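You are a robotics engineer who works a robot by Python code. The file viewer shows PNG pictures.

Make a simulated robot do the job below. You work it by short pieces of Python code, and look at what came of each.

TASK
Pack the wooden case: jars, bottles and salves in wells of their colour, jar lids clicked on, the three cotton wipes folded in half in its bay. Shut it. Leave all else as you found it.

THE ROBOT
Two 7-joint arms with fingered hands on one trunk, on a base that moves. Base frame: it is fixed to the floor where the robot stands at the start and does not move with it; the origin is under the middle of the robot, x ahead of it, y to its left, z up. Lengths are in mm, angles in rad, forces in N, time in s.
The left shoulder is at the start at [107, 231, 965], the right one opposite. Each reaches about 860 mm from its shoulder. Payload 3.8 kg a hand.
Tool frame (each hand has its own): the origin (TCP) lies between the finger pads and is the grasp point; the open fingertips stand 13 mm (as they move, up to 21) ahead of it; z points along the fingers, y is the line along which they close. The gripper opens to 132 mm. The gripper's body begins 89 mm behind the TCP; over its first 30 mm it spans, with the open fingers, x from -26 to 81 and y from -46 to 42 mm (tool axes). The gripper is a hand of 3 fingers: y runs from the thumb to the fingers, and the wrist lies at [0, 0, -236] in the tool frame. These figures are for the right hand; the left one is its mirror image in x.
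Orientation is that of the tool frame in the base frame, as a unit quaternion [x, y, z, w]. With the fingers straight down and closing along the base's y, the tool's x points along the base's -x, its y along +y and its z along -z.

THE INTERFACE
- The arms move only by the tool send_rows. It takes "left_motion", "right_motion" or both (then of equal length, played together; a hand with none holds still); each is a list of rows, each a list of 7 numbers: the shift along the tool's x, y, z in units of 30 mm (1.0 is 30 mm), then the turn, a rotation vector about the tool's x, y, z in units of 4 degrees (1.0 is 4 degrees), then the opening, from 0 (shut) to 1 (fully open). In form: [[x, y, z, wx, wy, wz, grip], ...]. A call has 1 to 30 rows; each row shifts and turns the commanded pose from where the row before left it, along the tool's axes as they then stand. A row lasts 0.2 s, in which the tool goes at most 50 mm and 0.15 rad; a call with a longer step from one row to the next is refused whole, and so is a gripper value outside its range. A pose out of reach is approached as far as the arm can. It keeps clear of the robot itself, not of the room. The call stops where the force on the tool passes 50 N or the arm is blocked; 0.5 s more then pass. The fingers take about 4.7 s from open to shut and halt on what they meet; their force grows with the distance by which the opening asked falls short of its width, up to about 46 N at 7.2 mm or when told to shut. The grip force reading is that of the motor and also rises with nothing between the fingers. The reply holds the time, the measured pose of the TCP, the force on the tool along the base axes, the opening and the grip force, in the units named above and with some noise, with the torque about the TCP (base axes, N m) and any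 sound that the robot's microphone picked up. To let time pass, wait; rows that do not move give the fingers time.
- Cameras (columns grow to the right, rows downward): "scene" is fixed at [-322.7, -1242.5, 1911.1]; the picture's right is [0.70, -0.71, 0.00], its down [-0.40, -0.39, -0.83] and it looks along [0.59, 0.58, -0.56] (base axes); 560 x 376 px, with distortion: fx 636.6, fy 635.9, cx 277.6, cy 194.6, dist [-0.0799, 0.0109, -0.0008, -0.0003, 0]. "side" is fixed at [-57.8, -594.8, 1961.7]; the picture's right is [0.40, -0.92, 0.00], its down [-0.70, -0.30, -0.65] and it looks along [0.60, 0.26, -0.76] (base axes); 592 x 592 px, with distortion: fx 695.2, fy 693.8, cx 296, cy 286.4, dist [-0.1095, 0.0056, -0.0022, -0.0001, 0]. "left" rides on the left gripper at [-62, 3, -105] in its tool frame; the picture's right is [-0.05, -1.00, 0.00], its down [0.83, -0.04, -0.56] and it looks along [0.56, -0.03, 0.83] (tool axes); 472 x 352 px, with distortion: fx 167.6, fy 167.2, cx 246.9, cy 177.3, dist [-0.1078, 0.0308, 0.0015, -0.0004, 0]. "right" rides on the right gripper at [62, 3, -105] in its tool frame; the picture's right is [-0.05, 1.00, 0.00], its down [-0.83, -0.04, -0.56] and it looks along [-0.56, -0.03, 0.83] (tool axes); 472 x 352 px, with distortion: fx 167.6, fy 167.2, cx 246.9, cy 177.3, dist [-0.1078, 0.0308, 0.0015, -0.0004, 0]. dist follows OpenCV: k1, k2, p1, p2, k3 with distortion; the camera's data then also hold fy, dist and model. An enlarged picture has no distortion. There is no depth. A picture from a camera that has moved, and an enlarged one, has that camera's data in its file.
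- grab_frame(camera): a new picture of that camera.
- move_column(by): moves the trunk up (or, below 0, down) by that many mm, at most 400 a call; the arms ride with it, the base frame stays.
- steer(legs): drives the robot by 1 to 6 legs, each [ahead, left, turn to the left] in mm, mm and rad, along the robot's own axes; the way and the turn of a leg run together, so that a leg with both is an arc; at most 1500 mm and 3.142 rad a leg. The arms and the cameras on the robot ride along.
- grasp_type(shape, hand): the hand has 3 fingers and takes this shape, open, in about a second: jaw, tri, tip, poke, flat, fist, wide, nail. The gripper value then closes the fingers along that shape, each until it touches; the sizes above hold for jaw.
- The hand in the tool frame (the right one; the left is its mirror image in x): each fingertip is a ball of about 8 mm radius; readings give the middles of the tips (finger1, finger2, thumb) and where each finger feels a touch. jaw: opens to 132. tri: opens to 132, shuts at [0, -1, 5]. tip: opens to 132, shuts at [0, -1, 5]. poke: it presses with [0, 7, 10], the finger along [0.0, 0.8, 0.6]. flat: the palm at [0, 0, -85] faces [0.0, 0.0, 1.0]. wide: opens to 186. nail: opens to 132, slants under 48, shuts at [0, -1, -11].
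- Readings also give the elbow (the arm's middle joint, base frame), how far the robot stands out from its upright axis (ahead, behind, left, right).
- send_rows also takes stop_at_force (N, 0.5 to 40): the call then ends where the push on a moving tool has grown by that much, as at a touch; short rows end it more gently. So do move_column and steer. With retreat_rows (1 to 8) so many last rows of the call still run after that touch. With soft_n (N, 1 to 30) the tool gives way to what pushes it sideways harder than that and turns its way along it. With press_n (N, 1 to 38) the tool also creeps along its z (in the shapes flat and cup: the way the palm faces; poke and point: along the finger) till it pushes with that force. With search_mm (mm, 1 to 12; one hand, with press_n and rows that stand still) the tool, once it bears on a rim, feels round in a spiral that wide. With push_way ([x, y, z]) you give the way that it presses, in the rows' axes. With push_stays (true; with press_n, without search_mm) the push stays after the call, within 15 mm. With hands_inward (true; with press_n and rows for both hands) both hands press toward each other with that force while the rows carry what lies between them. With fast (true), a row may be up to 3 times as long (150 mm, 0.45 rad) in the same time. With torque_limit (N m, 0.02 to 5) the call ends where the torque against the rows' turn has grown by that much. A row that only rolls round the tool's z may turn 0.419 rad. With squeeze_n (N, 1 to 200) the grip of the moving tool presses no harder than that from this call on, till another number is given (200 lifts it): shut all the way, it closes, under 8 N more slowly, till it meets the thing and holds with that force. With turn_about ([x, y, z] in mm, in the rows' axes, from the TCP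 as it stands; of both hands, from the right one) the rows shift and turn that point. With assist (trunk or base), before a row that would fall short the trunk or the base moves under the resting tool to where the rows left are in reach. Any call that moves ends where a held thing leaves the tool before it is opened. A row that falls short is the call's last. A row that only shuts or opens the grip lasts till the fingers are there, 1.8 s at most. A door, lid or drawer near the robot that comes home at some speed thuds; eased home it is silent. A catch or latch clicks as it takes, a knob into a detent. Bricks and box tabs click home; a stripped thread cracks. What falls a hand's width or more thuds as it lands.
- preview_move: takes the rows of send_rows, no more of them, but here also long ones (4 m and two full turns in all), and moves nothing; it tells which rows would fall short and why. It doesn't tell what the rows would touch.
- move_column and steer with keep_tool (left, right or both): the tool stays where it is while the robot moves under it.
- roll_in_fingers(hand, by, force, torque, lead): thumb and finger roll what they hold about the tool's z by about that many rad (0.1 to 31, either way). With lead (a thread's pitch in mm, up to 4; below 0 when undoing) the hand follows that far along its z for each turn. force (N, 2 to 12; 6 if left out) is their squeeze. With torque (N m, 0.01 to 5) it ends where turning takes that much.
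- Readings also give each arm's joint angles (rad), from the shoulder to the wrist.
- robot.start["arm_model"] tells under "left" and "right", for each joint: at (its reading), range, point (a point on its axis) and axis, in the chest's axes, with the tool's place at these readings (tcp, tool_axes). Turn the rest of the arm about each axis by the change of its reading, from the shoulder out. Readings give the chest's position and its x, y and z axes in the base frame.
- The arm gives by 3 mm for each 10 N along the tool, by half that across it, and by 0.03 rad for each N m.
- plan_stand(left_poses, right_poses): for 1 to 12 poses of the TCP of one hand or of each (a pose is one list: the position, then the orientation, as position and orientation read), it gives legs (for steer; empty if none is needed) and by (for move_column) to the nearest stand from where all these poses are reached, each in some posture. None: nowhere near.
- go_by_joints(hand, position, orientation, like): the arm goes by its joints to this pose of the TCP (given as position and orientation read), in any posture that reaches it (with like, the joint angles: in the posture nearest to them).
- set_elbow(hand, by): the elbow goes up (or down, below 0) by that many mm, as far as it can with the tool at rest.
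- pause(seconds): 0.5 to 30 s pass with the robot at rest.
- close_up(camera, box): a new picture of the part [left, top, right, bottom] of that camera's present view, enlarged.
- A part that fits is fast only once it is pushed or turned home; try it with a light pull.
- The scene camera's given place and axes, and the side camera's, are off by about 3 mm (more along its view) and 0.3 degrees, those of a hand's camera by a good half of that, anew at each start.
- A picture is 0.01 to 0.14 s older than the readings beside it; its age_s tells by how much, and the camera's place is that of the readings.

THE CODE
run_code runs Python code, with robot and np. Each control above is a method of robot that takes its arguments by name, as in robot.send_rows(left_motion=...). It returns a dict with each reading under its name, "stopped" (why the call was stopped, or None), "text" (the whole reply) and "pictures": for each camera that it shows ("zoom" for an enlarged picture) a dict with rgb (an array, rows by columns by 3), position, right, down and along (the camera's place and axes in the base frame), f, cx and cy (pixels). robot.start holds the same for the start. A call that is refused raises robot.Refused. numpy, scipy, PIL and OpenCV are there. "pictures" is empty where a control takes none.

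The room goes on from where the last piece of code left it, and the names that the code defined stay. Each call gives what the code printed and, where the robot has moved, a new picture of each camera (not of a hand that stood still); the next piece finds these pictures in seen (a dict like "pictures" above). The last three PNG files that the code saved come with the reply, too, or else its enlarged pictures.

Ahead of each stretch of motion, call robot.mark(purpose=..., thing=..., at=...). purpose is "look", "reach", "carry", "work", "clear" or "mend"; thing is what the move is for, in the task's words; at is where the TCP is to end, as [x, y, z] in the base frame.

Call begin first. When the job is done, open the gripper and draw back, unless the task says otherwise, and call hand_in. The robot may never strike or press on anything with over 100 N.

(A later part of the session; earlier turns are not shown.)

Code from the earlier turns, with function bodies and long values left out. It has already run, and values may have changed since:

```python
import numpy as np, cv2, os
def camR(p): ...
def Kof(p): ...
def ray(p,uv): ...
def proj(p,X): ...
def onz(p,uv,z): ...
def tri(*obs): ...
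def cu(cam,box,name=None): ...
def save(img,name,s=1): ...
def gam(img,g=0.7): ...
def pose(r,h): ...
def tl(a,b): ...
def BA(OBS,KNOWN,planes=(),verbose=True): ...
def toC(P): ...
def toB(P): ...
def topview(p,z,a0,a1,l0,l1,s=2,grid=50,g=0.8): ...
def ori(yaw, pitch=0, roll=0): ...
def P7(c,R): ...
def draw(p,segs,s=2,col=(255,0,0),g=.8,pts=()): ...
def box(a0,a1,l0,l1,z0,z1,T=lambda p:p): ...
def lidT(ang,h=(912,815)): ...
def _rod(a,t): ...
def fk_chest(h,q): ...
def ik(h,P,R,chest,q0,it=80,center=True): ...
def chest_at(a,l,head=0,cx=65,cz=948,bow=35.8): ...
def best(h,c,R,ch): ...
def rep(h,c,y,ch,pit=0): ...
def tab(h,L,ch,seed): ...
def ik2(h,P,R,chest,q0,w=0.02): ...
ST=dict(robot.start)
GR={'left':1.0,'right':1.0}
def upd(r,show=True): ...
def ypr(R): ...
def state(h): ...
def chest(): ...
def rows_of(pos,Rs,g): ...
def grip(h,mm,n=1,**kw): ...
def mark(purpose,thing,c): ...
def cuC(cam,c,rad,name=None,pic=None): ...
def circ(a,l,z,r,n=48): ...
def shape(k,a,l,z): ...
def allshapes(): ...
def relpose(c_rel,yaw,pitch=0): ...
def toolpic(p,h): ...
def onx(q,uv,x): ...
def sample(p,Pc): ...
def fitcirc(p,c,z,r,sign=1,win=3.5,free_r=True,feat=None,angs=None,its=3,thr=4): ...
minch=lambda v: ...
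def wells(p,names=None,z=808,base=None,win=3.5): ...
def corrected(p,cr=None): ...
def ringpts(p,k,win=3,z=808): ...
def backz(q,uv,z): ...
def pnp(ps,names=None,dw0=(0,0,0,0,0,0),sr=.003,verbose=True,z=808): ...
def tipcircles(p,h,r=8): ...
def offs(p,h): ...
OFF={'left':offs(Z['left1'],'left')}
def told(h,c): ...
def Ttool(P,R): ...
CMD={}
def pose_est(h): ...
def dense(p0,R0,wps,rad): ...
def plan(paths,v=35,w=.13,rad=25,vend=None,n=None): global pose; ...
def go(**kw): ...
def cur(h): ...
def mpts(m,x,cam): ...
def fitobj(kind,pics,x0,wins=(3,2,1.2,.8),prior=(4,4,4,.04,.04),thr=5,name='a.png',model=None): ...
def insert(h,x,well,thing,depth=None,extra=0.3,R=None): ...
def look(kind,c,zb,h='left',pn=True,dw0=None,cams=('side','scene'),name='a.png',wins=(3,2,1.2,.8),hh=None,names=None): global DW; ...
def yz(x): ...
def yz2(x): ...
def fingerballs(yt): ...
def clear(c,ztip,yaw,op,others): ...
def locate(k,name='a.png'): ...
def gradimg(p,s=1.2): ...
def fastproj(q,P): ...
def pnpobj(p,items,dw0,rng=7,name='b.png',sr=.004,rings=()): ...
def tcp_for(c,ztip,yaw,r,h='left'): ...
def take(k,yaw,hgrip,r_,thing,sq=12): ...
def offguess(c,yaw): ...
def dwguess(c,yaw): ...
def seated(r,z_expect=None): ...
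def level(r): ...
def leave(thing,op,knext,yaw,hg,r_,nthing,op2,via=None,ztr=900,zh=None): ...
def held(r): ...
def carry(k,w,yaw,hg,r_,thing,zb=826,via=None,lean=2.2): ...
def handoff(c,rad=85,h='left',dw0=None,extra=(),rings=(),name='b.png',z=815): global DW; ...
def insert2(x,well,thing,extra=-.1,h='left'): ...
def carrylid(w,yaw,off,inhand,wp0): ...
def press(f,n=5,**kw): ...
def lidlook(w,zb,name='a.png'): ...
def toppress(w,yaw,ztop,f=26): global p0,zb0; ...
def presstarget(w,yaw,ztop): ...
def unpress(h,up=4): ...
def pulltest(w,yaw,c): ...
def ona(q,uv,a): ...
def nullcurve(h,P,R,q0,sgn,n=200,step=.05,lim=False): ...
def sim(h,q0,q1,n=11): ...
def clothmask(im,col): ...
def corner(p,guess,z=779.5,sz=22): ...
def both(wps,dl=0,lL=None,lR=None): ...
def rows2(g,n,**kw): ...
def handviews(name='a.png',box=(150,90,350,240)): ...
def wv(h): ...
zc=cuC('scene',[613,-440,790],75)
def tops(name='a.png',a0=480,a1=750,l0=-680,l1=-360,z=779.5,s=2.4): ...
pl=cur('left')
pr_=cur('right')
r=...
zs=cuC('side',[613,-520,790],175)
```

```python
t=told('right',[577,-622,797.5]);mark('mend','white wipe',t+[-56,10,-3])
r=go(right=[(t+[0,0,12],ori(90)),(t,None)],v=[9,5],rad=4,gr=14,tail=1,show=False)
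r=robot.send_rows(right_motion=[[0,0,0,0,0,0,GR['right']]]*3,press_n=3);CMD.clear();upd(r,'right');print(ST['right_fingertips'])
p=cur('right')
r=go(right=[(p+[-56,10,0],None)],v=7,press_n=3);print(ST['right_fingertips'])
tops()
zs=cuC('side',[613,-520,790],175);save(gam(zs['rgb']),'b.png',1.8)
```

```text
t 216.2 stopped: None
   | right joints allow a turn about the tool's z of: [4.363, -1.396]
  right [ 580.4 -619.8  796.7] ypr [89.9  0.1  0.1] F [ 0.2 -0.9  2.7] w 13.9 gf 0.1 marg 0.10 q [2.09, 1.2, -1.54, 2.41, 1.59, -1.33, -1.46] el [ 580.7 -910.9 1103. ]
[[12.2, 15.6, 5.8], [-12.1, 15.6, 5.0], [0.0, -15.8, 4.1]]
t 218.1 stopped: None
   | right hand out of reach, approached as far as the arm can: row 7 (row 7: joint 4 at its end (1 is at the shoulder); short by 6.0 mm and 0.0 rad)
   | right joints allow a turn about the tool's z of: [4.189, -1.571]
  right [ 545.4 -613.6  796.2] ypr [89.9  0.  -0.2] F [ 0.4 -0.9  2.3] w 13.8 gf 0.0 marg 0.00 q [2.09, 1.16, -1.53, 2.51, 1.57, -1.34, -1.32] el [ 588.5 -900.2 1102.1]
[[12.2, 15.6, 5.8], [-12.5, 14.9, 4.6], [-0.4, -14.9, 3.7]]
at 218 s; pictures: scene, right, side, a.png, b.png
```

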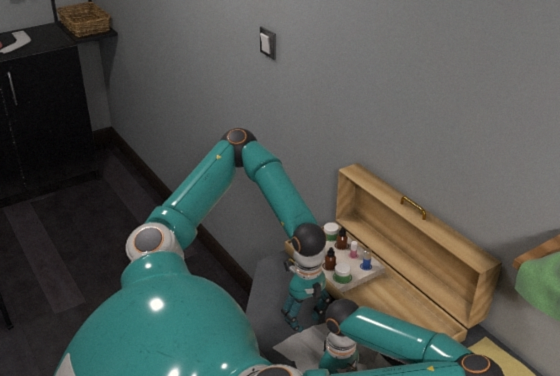

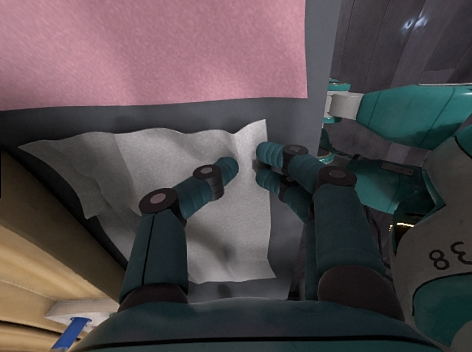

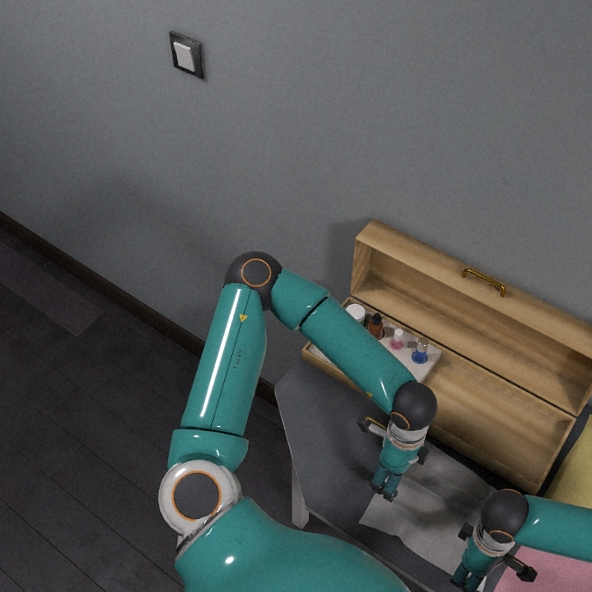

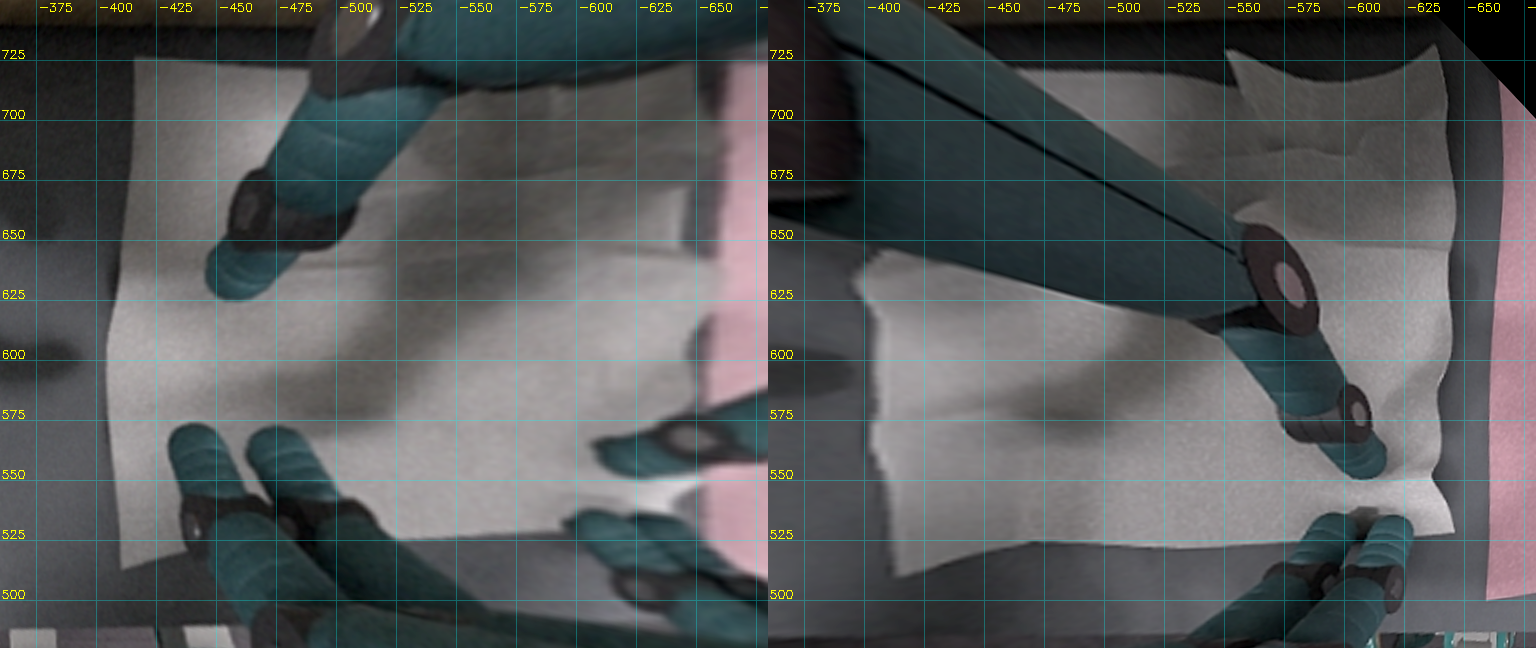

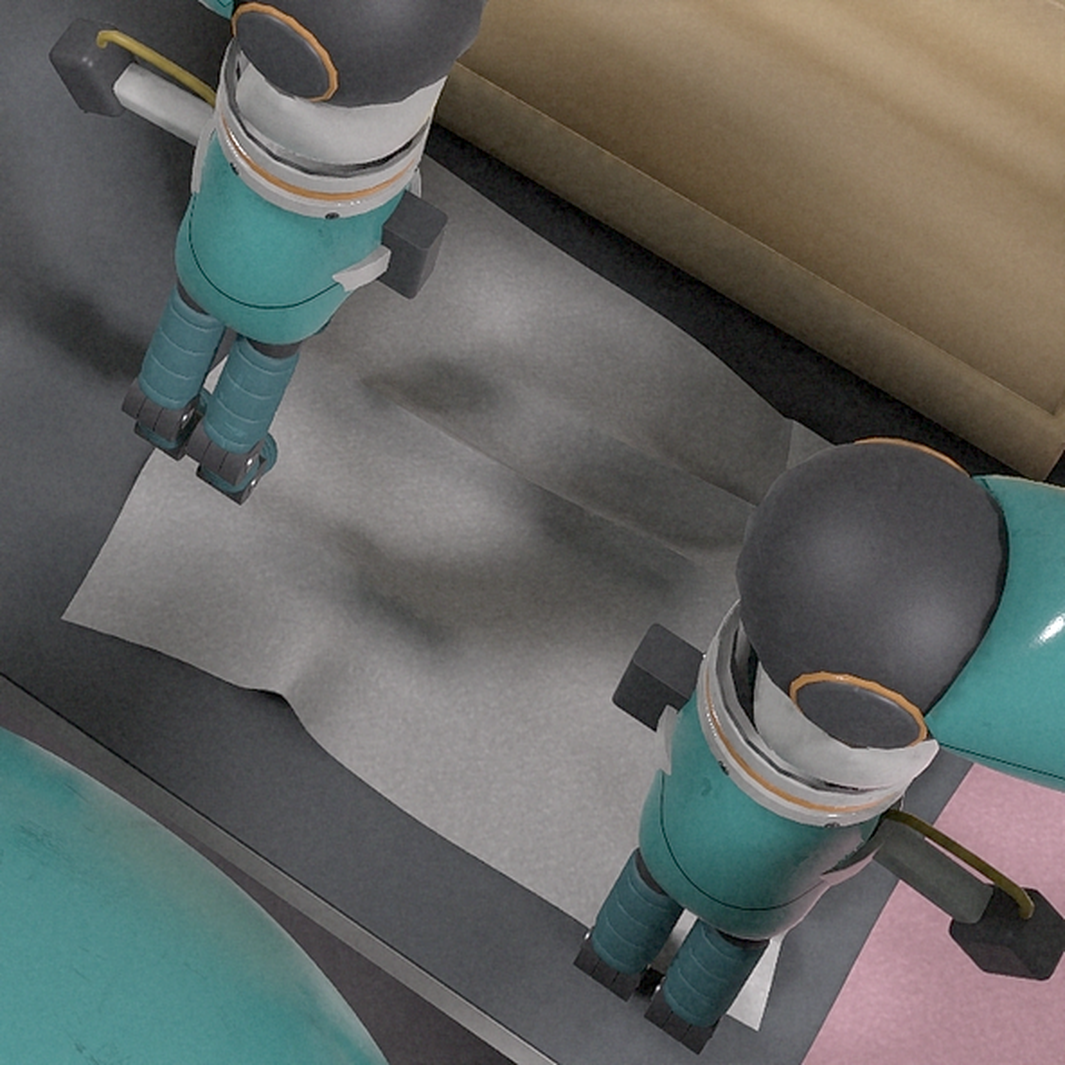

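```python
CMD.clear();pr_=cur('right');pl=cur('left')
tl_=told('left',[619,-436,796.5]);tr_=told('right',[629,-612,797.5]);mark('mend','white wipe',tl_-[0,0,3])
# the right hand's aim may lie nearer than it stands: rise first, then aim from the measured pose
r=go(right=[(pr_+[14,0,14],ori(90)),(pr_+[50,0,34],None)],v=[7,16],rad=6,gr=44,gfrom=1,show='right');CMD.clear()
r=go(left=[(tl_+[0,0,25],ori(90)),(tl_,None)],right=[(tr_+[0,0,27],ori(90)),(tr_,None)],v=[12,8],rad=8,gl=44,gr=44,show=False)
r=rows2(44,5,press_n=9)
tops()
```

```text
t 220.0 stopped: None
   | right joints allow a turn about the tool's z of: [4.538, -1.396]
  right [ 595.3 -613.5  830.2] ypr [89.9 -0.   0.2] F [ 0.  -0.6  0.2] w 44.5 gf 0.0 marg 0.16 q [2.14, 1.2, -1.47, 2.35, 1.7, -1.39, -1.52] el [ 580.2 -908.5 1117. ]
t 223.6 stopped: None
   | left joints allow a turn about the tool's z of: [4.538, -1.396]
   | right joints allow a turn about the tool's z of: [4.538, -1.396]
  left [ 624.5 -433.6  795.8] ypr [90.1  0.2  0. ] F [ 0.4  1.6 10.9] w 43.4 gf 0.0 marg 0.40 q [2.31, 0.91, -1.74, 2.12, -1.44, 1.18, 1.62] el [ 609.8 -155.7 1140.1]
  right [ 632.4 -609.9  796.8] ypr [89.9  0.3  0. ] F [-0.2 -2.1 10.4] w 43.7 gf 0.0 marg 0.30 q [2.08, 1.15, -1.52, 2.22, 1.61, -1.35, -1.61] el [ 590.3 -898.9 1098. ]
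[[-11.8, 29.9, 4.7], [11.7, 29.6, 6.0], [-0.3, -30.9, 3.4]] [[12.5, 29.7, 5.5], [-11.9, 29.7, 4.8], [-0.8, -30.7, 4.7]]
at 224 s; pictures: scene, right, left, side, a.png
```

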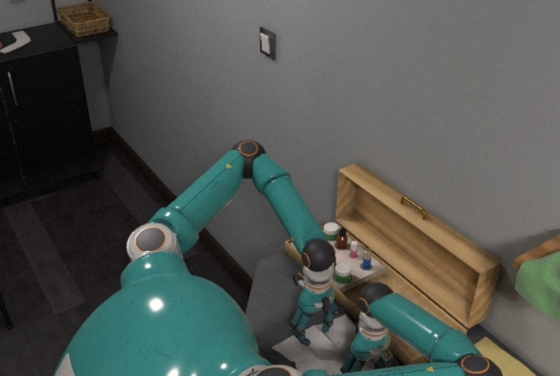

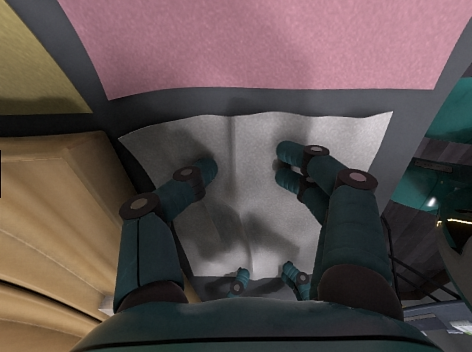

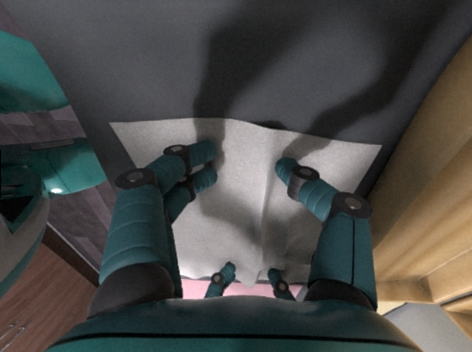

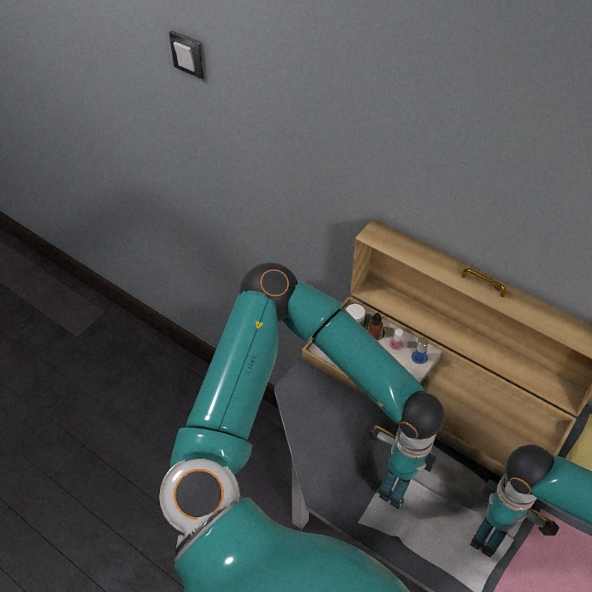

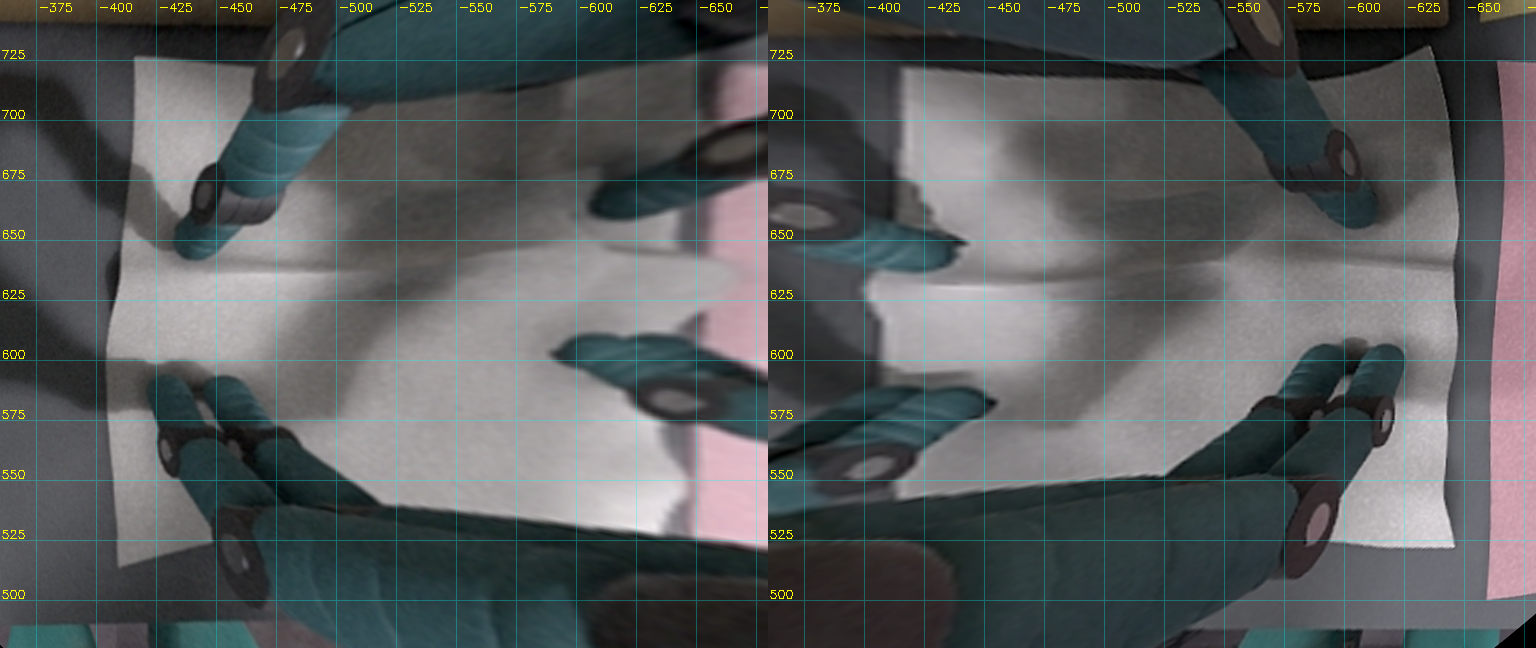

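```python
mark('work','white wipe',cur('left'))
r=rows2(14,2,press_n=9,squeeze_n=14)
print(r.get('left_mean force'),r.get('right_mean force'))
tops();handviews('b.png')
```

```text
t 224.9 stopped: None
   | left joints allow a turn about the tool's z of: [4.538, -1.396]
   | right joints allow a turn about the tool's z of: [4.538, -1.396]
  left [ 624.5 -434.1  793. ] ypr [90.1 -0.2 -0.1] F [-0.1 -1.8  2.3] w 12.1 gf 8.8 marg 0.40 q [2.3, 0.9, -1.74, 2.11, -1.44, 1.18, 1.62] el [ 609.7 -155.9 1139. ]
  right [ 630.4 -610.4  793.4] ypr [89.9 -0.1  0.1] F [-2.5 -0.6  4.3] w 14.8 gf 13.4 marg 0.29 q [2.07, 1.15, -1.53, 2.22, 1.61, -1.34, -1.61] el [ 590.3 -898.8 1095.9]
[[-11.6, 9.2, 2.3], [12.6, 7.0, 2.1], [-1.1, -5.4, -0.9]] [[12.4, 11.0, 1.2], [-12.1, 6.3, 0.6], [-0.1, -6.6, -0.9]]
[-1.51, -0.67, 2.93] [-0.9, 0.12, 3.2]
at 226 s; pictures: scene, right, left, side, a.png, b.png
```

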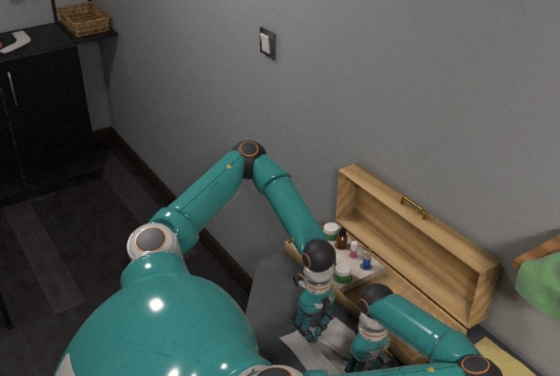

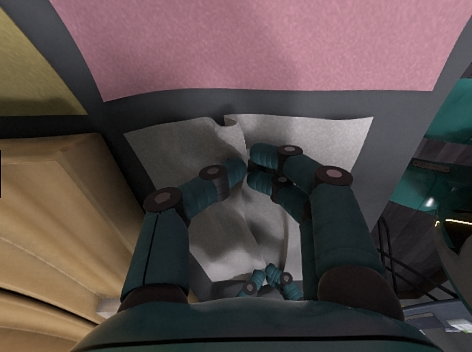

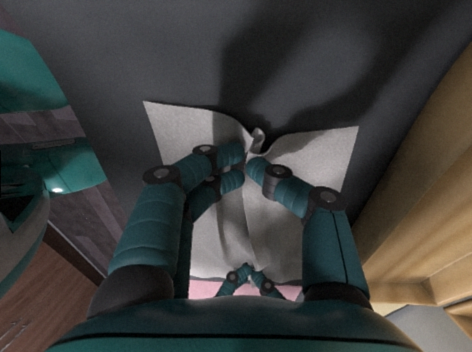

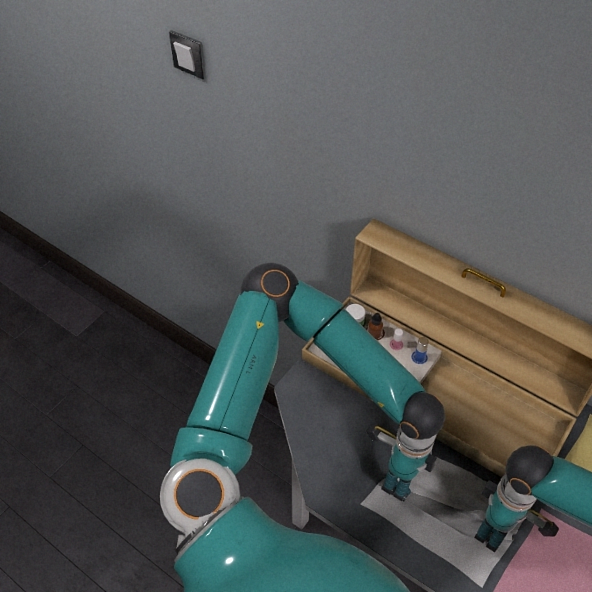

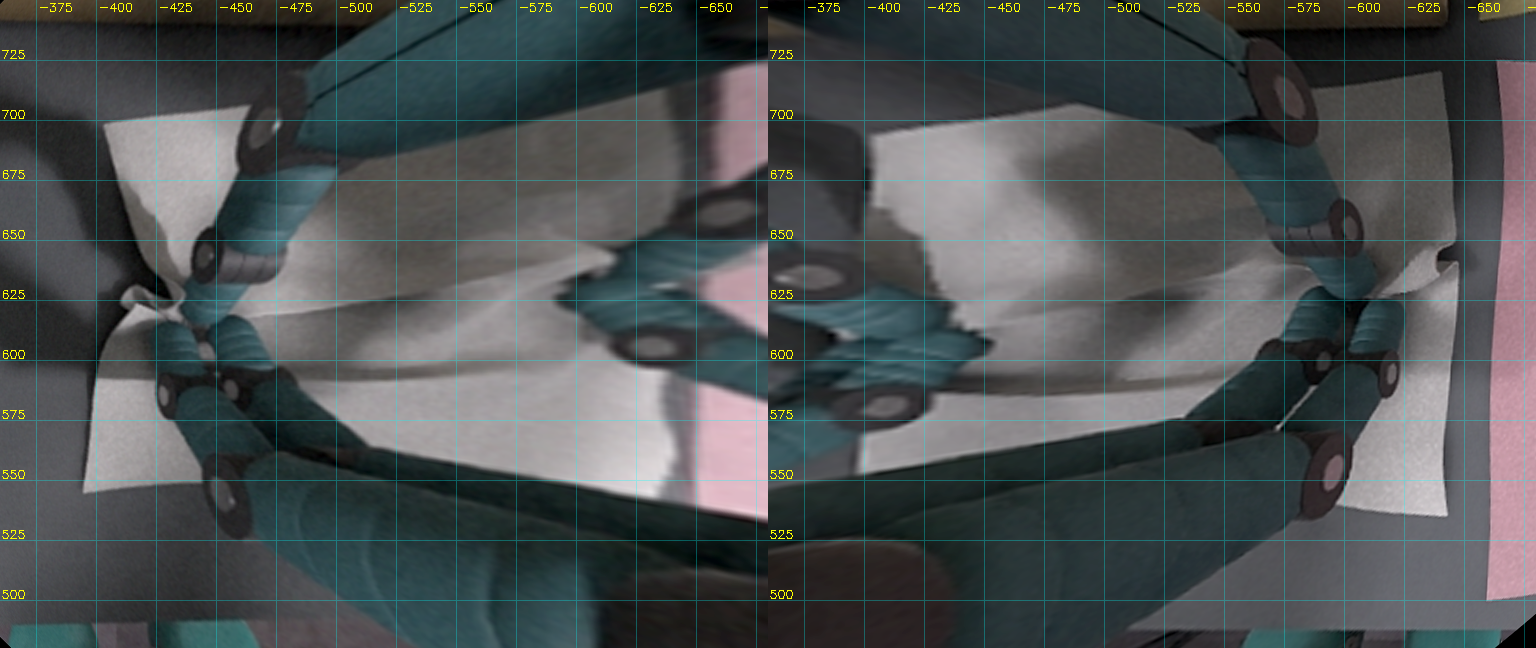

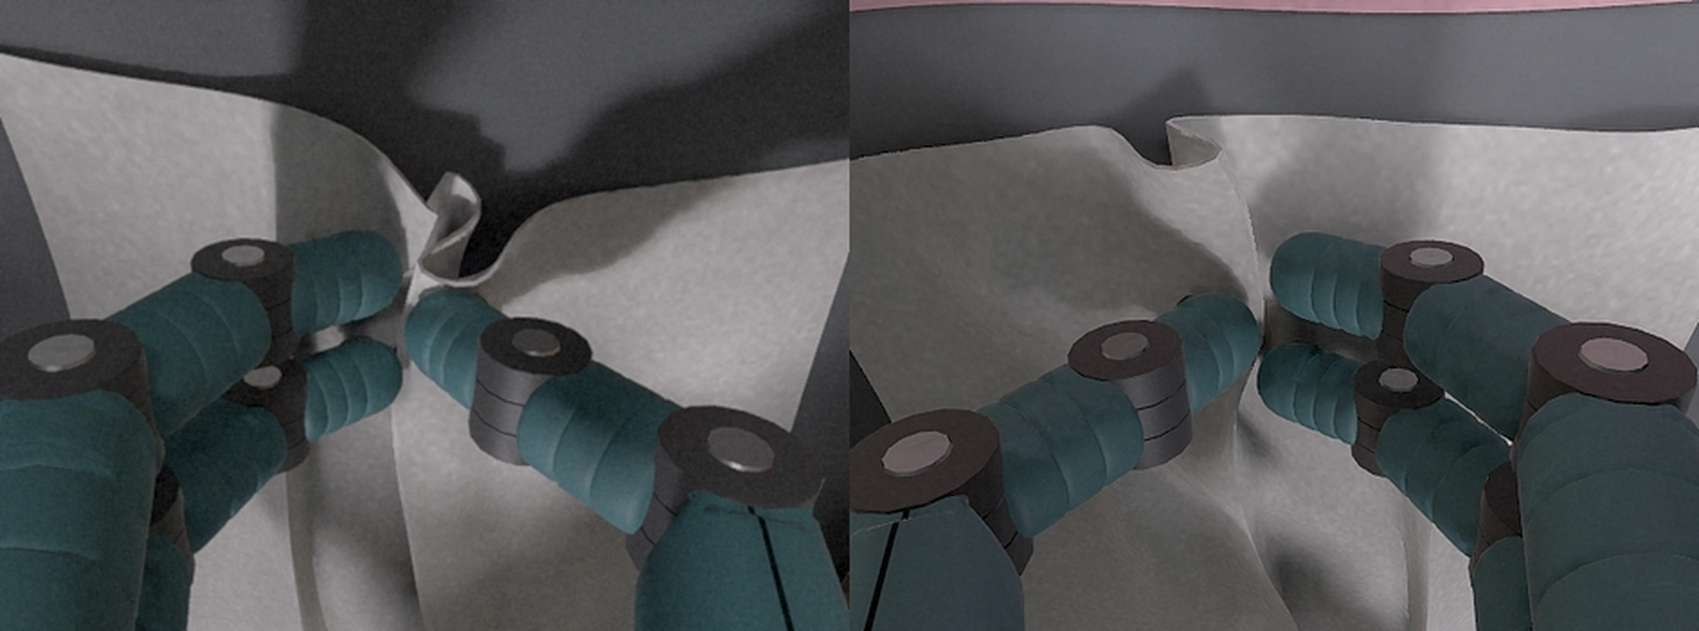

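```python
r=rows2(0,1,squeeze_n=14)
pl=cur('left');pr_=cur('right');mark('carry','white wipe',told('left',[795,-412,818]))
r=go(left=[(pl+[0,-2,45],ori(90))],right=[(pr_+[-4,2,45],ori(90))],v=8);print(ST['left_fingertips'],ST['right_fingertips'])
handviews('a.png',(120,70,380,260))
zs=cuC('side',[620,-520,810],175);save(gam(zs['rgb']),'b.png',1.8)
```

```text
t 226.5 stopped: None
   | left joints allow a turn about the tool's z of: [4.538, -1.396]
   | right joints allow a turn about the tool's z of: [4.538, -1.396]
  left [ 623.8 -434.3  793.8] ypr [90.2 -0.2 -0. ] F [-1.4 -1.9  4.7] w 2.4 gf 14.2 marg 0.40 q [2.3, 0.9, -1.74, 2.11, -1.44, 1.18, 1.62] el [ 609.7 -155.9 1139. ]
  right [ 630.6 -610.   794.7] ypr [89.9 -0.1  0.1] F [-2.6 -1.1  6. ] w 6.0 gf 13.9 marg 0.29 q [2.07, 1.15, -1.53, 2.22, 1.62, -1.34, -1.61] el [ 590.3 -898.8 1095.9]
[[-12.8, 6.4, 2.9], [12.0, 2.5, 2.4], [-0.2, -3.3, 0.5]] [[12.2, 8.7, 3.2], [-11.5, 2.9, 2.4], [-0.3, -4.3, -0.6]]
t 227.9 stopped: stopped in row 5 (right hand): the held thing left the tool; the commanded pose is now the measured one
   | left joints allow a turn about the tool's z of: [4.538, -1.396]
   | right joints allow a turn about the tool's z of: [4.538, -1.396]
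   | stopped in row 5 (right hand): the held thing left the tool; the commanded pose is now the measured one
  left [ 624.5 -434.9  816.2] ypr [90.2 -0.3 -0. ] F [ 0.  -0.2  0. ] w 1.0 gf 13.8 marg 0.40 q [2.34, 0.92, -1.7, 2.11, -1.38, 1.22, 1.6] el [ 604.7 -152.9 1149.9]
  right [ 629.4 -609.3  816.3] ypr [89.9  0.1  0.1] F [-0.2 -0.1  0.2] w 0.0 gf 2.9 marg 0.29 q [2.11, 1.16, -1.49, 2.23, 1.67, -1.38, -1.61] el [ 587.5 -900.6 1107. ]
[[-12.3, 4.8, 3.4], [12.0, 2.5, 2.4], [-0.7, -3.1, 0.8]] [[12.7, 5.0, 5.6], [-11.6, 3.0, 5.0], [0.7, -4.9, 2.4]]
at 228 s; pictures: scene, right, left, side, a.png, b.png
```

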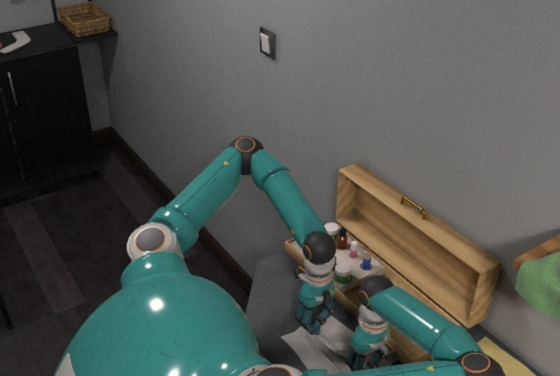

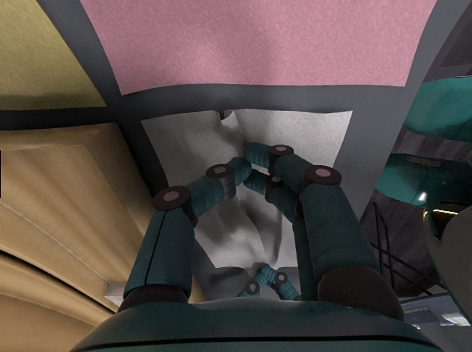

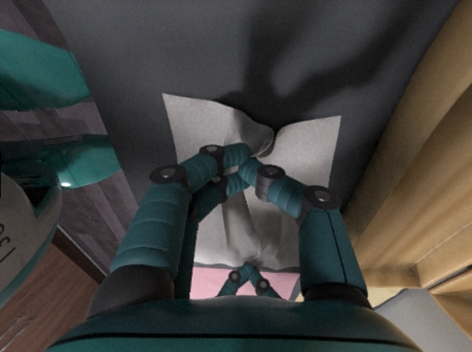

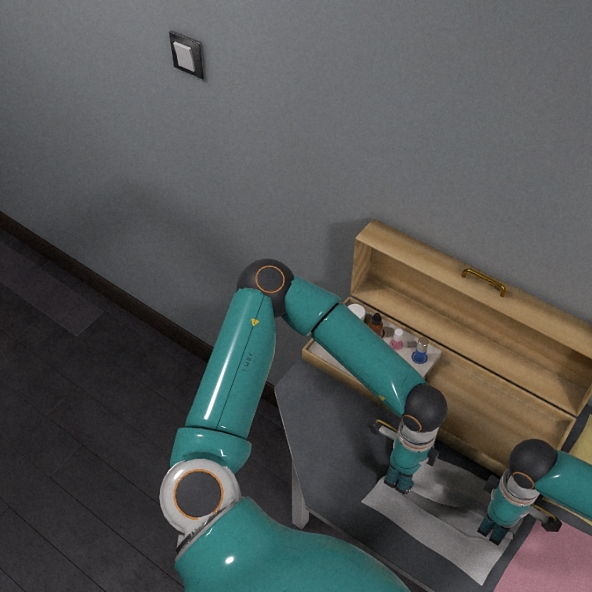

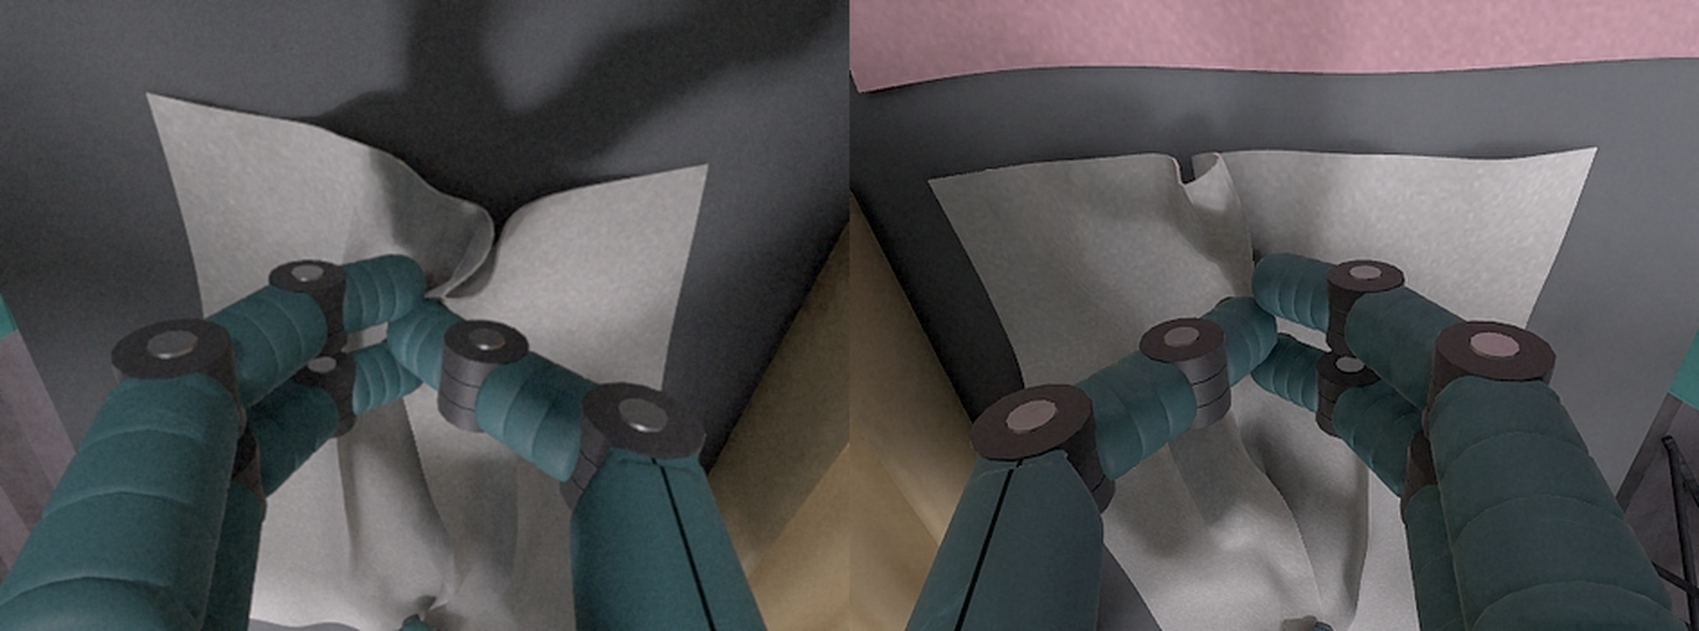

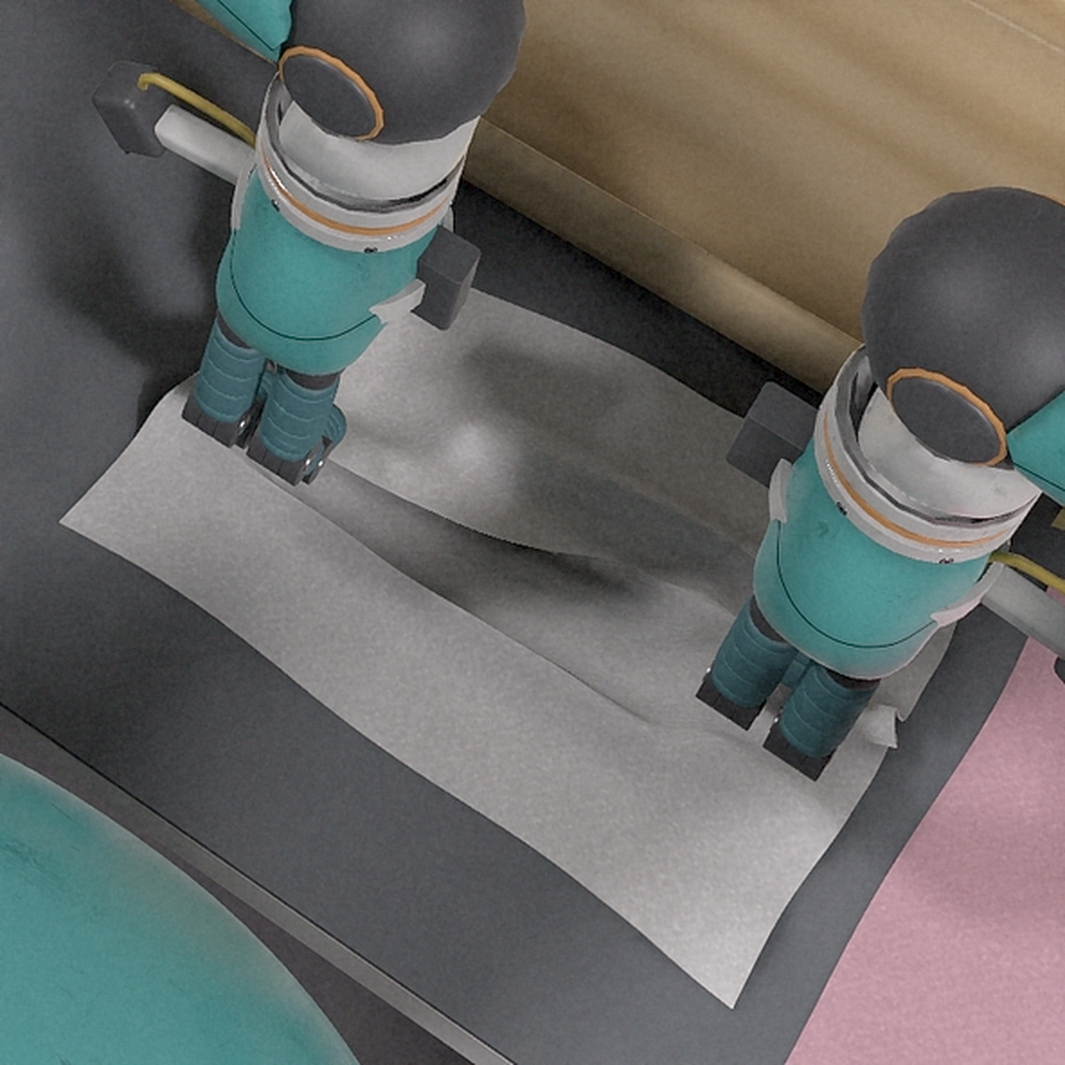

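```python
CMD.clear();pr_=cur('right');tr_=told('right',[627,-612,796.5]);mark('mend','white wipe',tr_)
r=grip('right',52)
r=go(right=[(tr_,ori(90))],v=7,show=False)
def rows1(h,g,n,**kw):
    r=robot.send_rows(**{h+'_motion':[[0,0,0,0,0,0,g/132]]*n},**kw);GR[h]=g/132;CMD.pop(h,None);upd(r,h);print('  ',ST[h+'_fingertips'],r.get(h+'_mean force'));return r
r=rows1('right',52,4,press_n=7)
r=rows1('right',0,2,press_n=7,squeeze_n=14)
tops();handviews('b.png')
```

```text
t 228.9 stopped: None
   | right joints allow a turn about the tool's z of: [4.538, -1.396]
  right [ 629.2 -609.2  816.4] ypr [89.9  0.1  0.1] F [-0.1 -0.2  0.2] w 50.7 gf 0.2 marg 0.28 q [2.11, 1.16, -1.49, 2.23, 1.67, -1.38, -1.61] el [ 587.5 -900.6 1107. ]
t 231.3 stopped: None
   | right joints allow a turn about the tool's z of: [4.538, -1.396]
  right [ 631.1 -609.7  796.5] ypr [89.9  0.1  0.1] F [-0.7 -1.3  6.9] w 52.0 gf 0.1 marg 0.29 q [2.07, 1.15, -1.51, 2.22, 1.61, -1.35, -1.61] el [ 590.7 -899.9 1095.1]
   [[12.5, 34.5, 5.2], [-12.1, 33.5, 5.1], [-0.3, -34.5, 3.8]] [-0.86, -0.97, 5.55]
t 233.4 stopped: None
   | right joints allow a turn about the tool's z of: [4.538, -1.396]
  right [ 629.8 -609.7  793.9] ypr [90.  -0.1  0.1] F [-1.7 -0.5  2.8] w 19.4 gf 13.8 marg 0.29 q [2.06, 1.15, -1.51, 2.22, 1.61, -1.35, -1.61] el [ 590.5 -899.9 1094.1]
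   [[12.2, 12.0, 2.3], [-11.7, 11.0, 2.2], [0.2, -10.3, 0.6]] [-1.81, 0.2, 2.97]
at 234 s; pictures: scene, right, side, a.png, b.png
```

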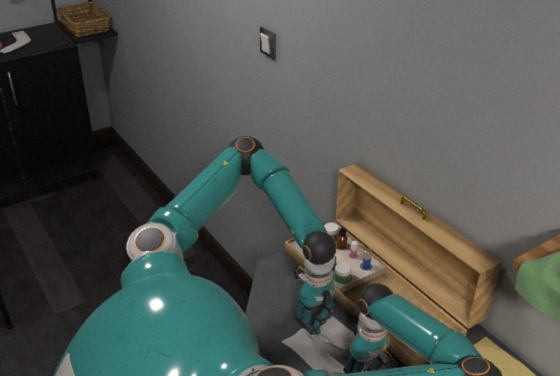

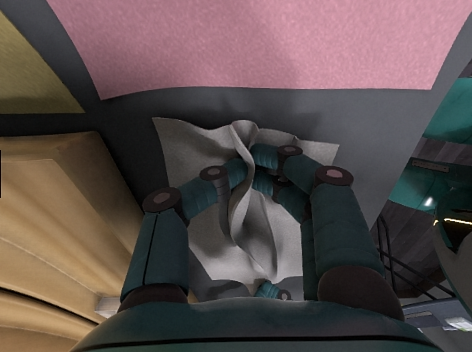

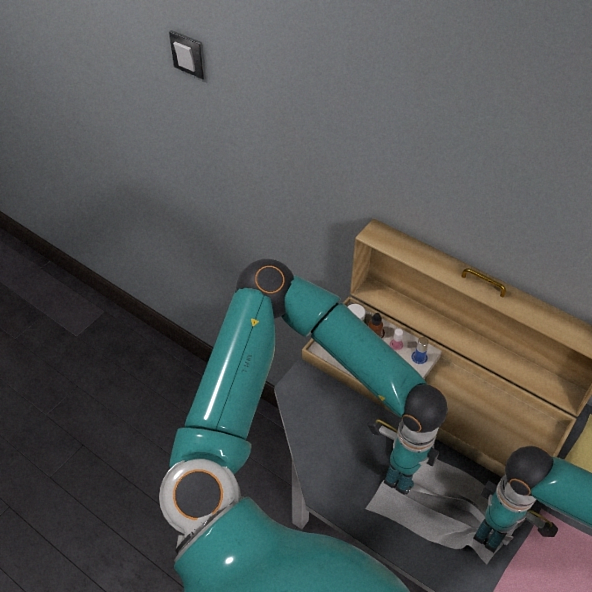

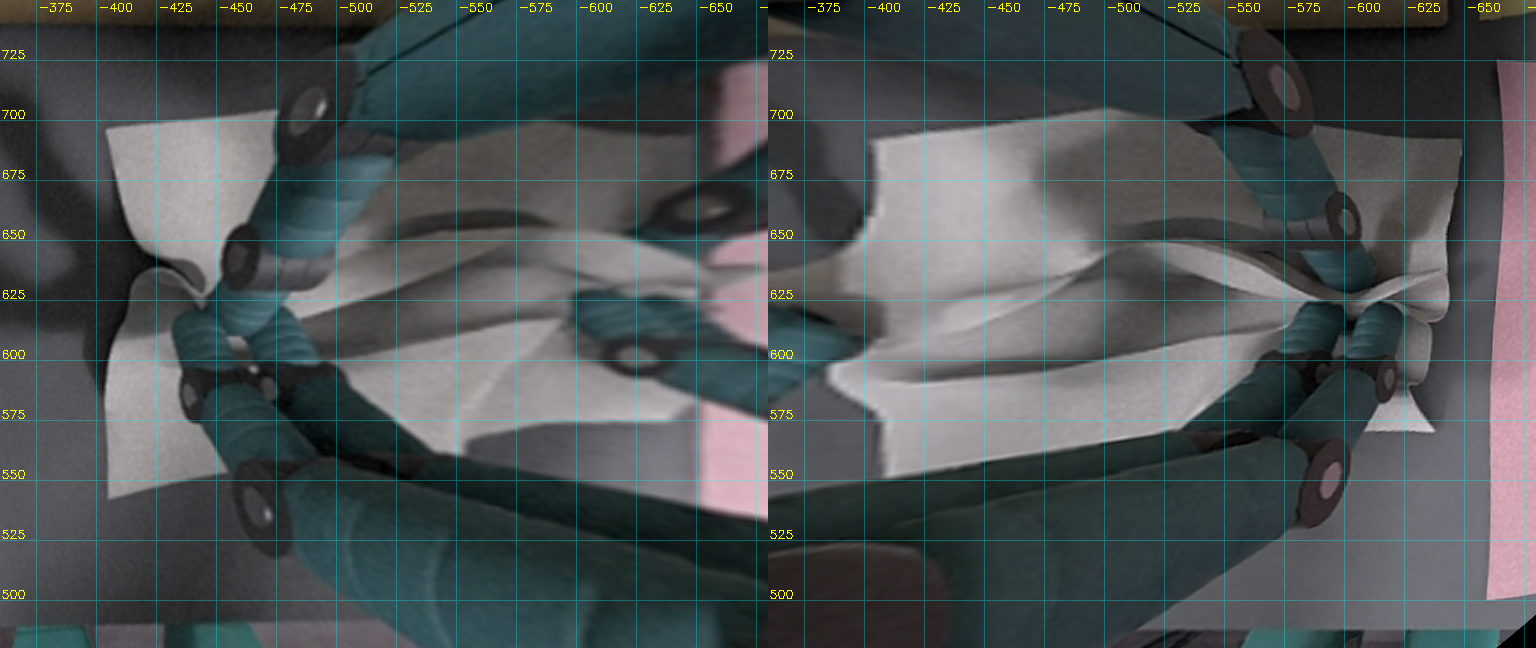

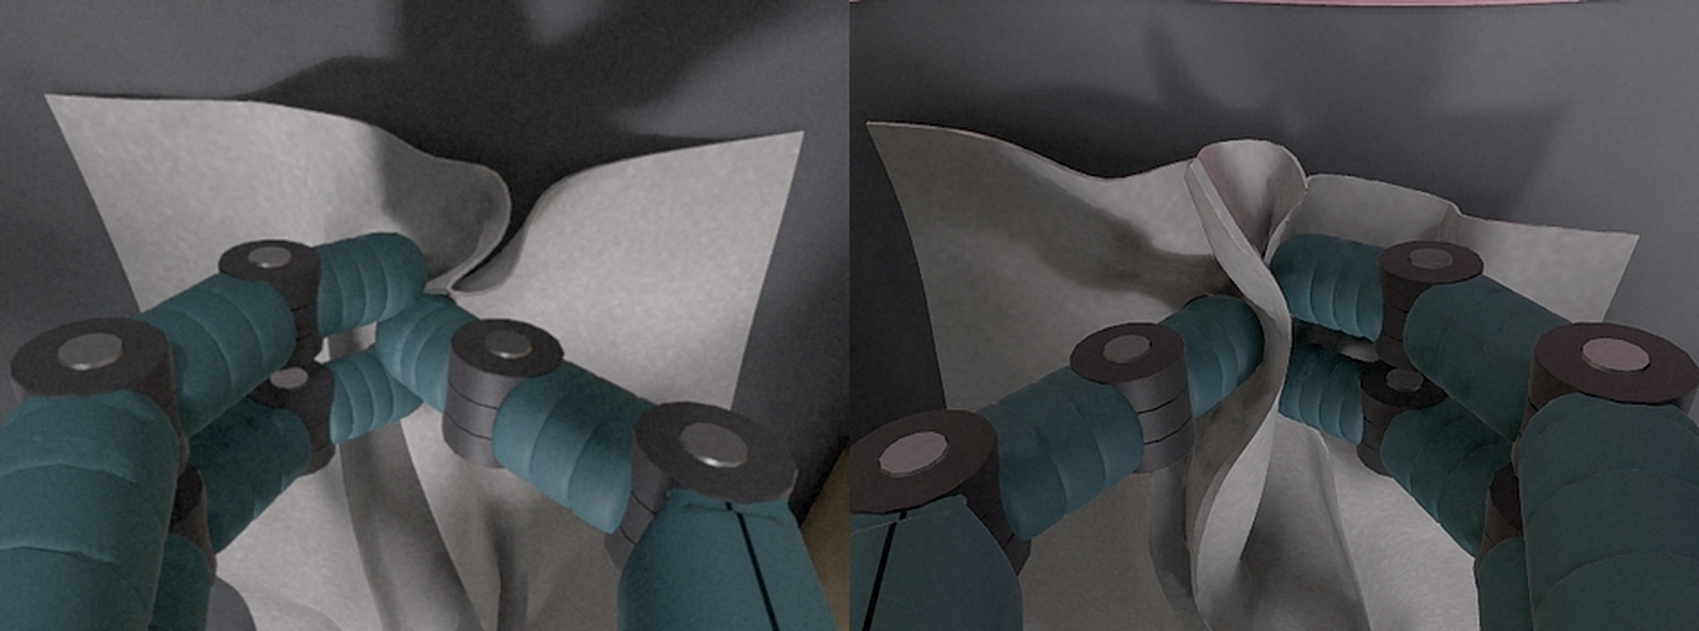

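```python
CMD.clear();pl=cur('left');pr_=cur('right');mark('carry','white wipe',told('left',[795,-412,818]))
r=go(left=[(pl+[1,0,6],ori(90)),(told('left',[630,-435,912]),None)],right=[(pr_+[-1,0,30],ori(90)),(told('right',[630,-609,914]),None)],v=[7,14],rad=5);print(ST['left_fingertips'],ST['right_fingertips'])
handviews('a.png',(120,70,380,300))
zs=cuC('side',[630,-520,860],165);save(gam(zs['rgb']),'b.png',1.8)
zc=cuC('scene',[630,-500,850],120);save(gam(zc['rgb']),'c.png',2.2)
```

```text
t 237.2 stopped: None
   | left joints allow a turn about the tool's z of: [4.538, -1.745]
   | right joints allow a turn about the tool's z of: [4.887, -1.396]
  left [ 635.8 -432.7  914.2] ypr [90.3 -0.2  0.1] F [-0.2 -0.1  0. ] w 1.0 gf 13.9 marg 0.49 q [2.47, 0.99, -1.57, 2.03, -1.16, 1.4, 1.49] el [ 583.8 -141.1 1191. ]
  right [ 634.6 -607.2  915.3] ypr [89.8  0.1 -0.1] F [-0.2 -0.2 -0.1] w 5.6 gf 14.0 marg 0.36 q [2.26, 1.2, -1.36, 2.15, 1.91, -1.55, -1.67] el [ 575.2 -900.2 1150. ]
[[-12.3, 4.8, 3.4], [12.0, 2.5, 2.4], [-0.7, -3.1, 0.8]] [[11.7, 7.1, 3.2], [-12.0, 4.9, 4.0], [-0.5, -7.4, 1.1]]
at 238 s; pictures: scene, right, left, side, a.png, b.png, c.png
```

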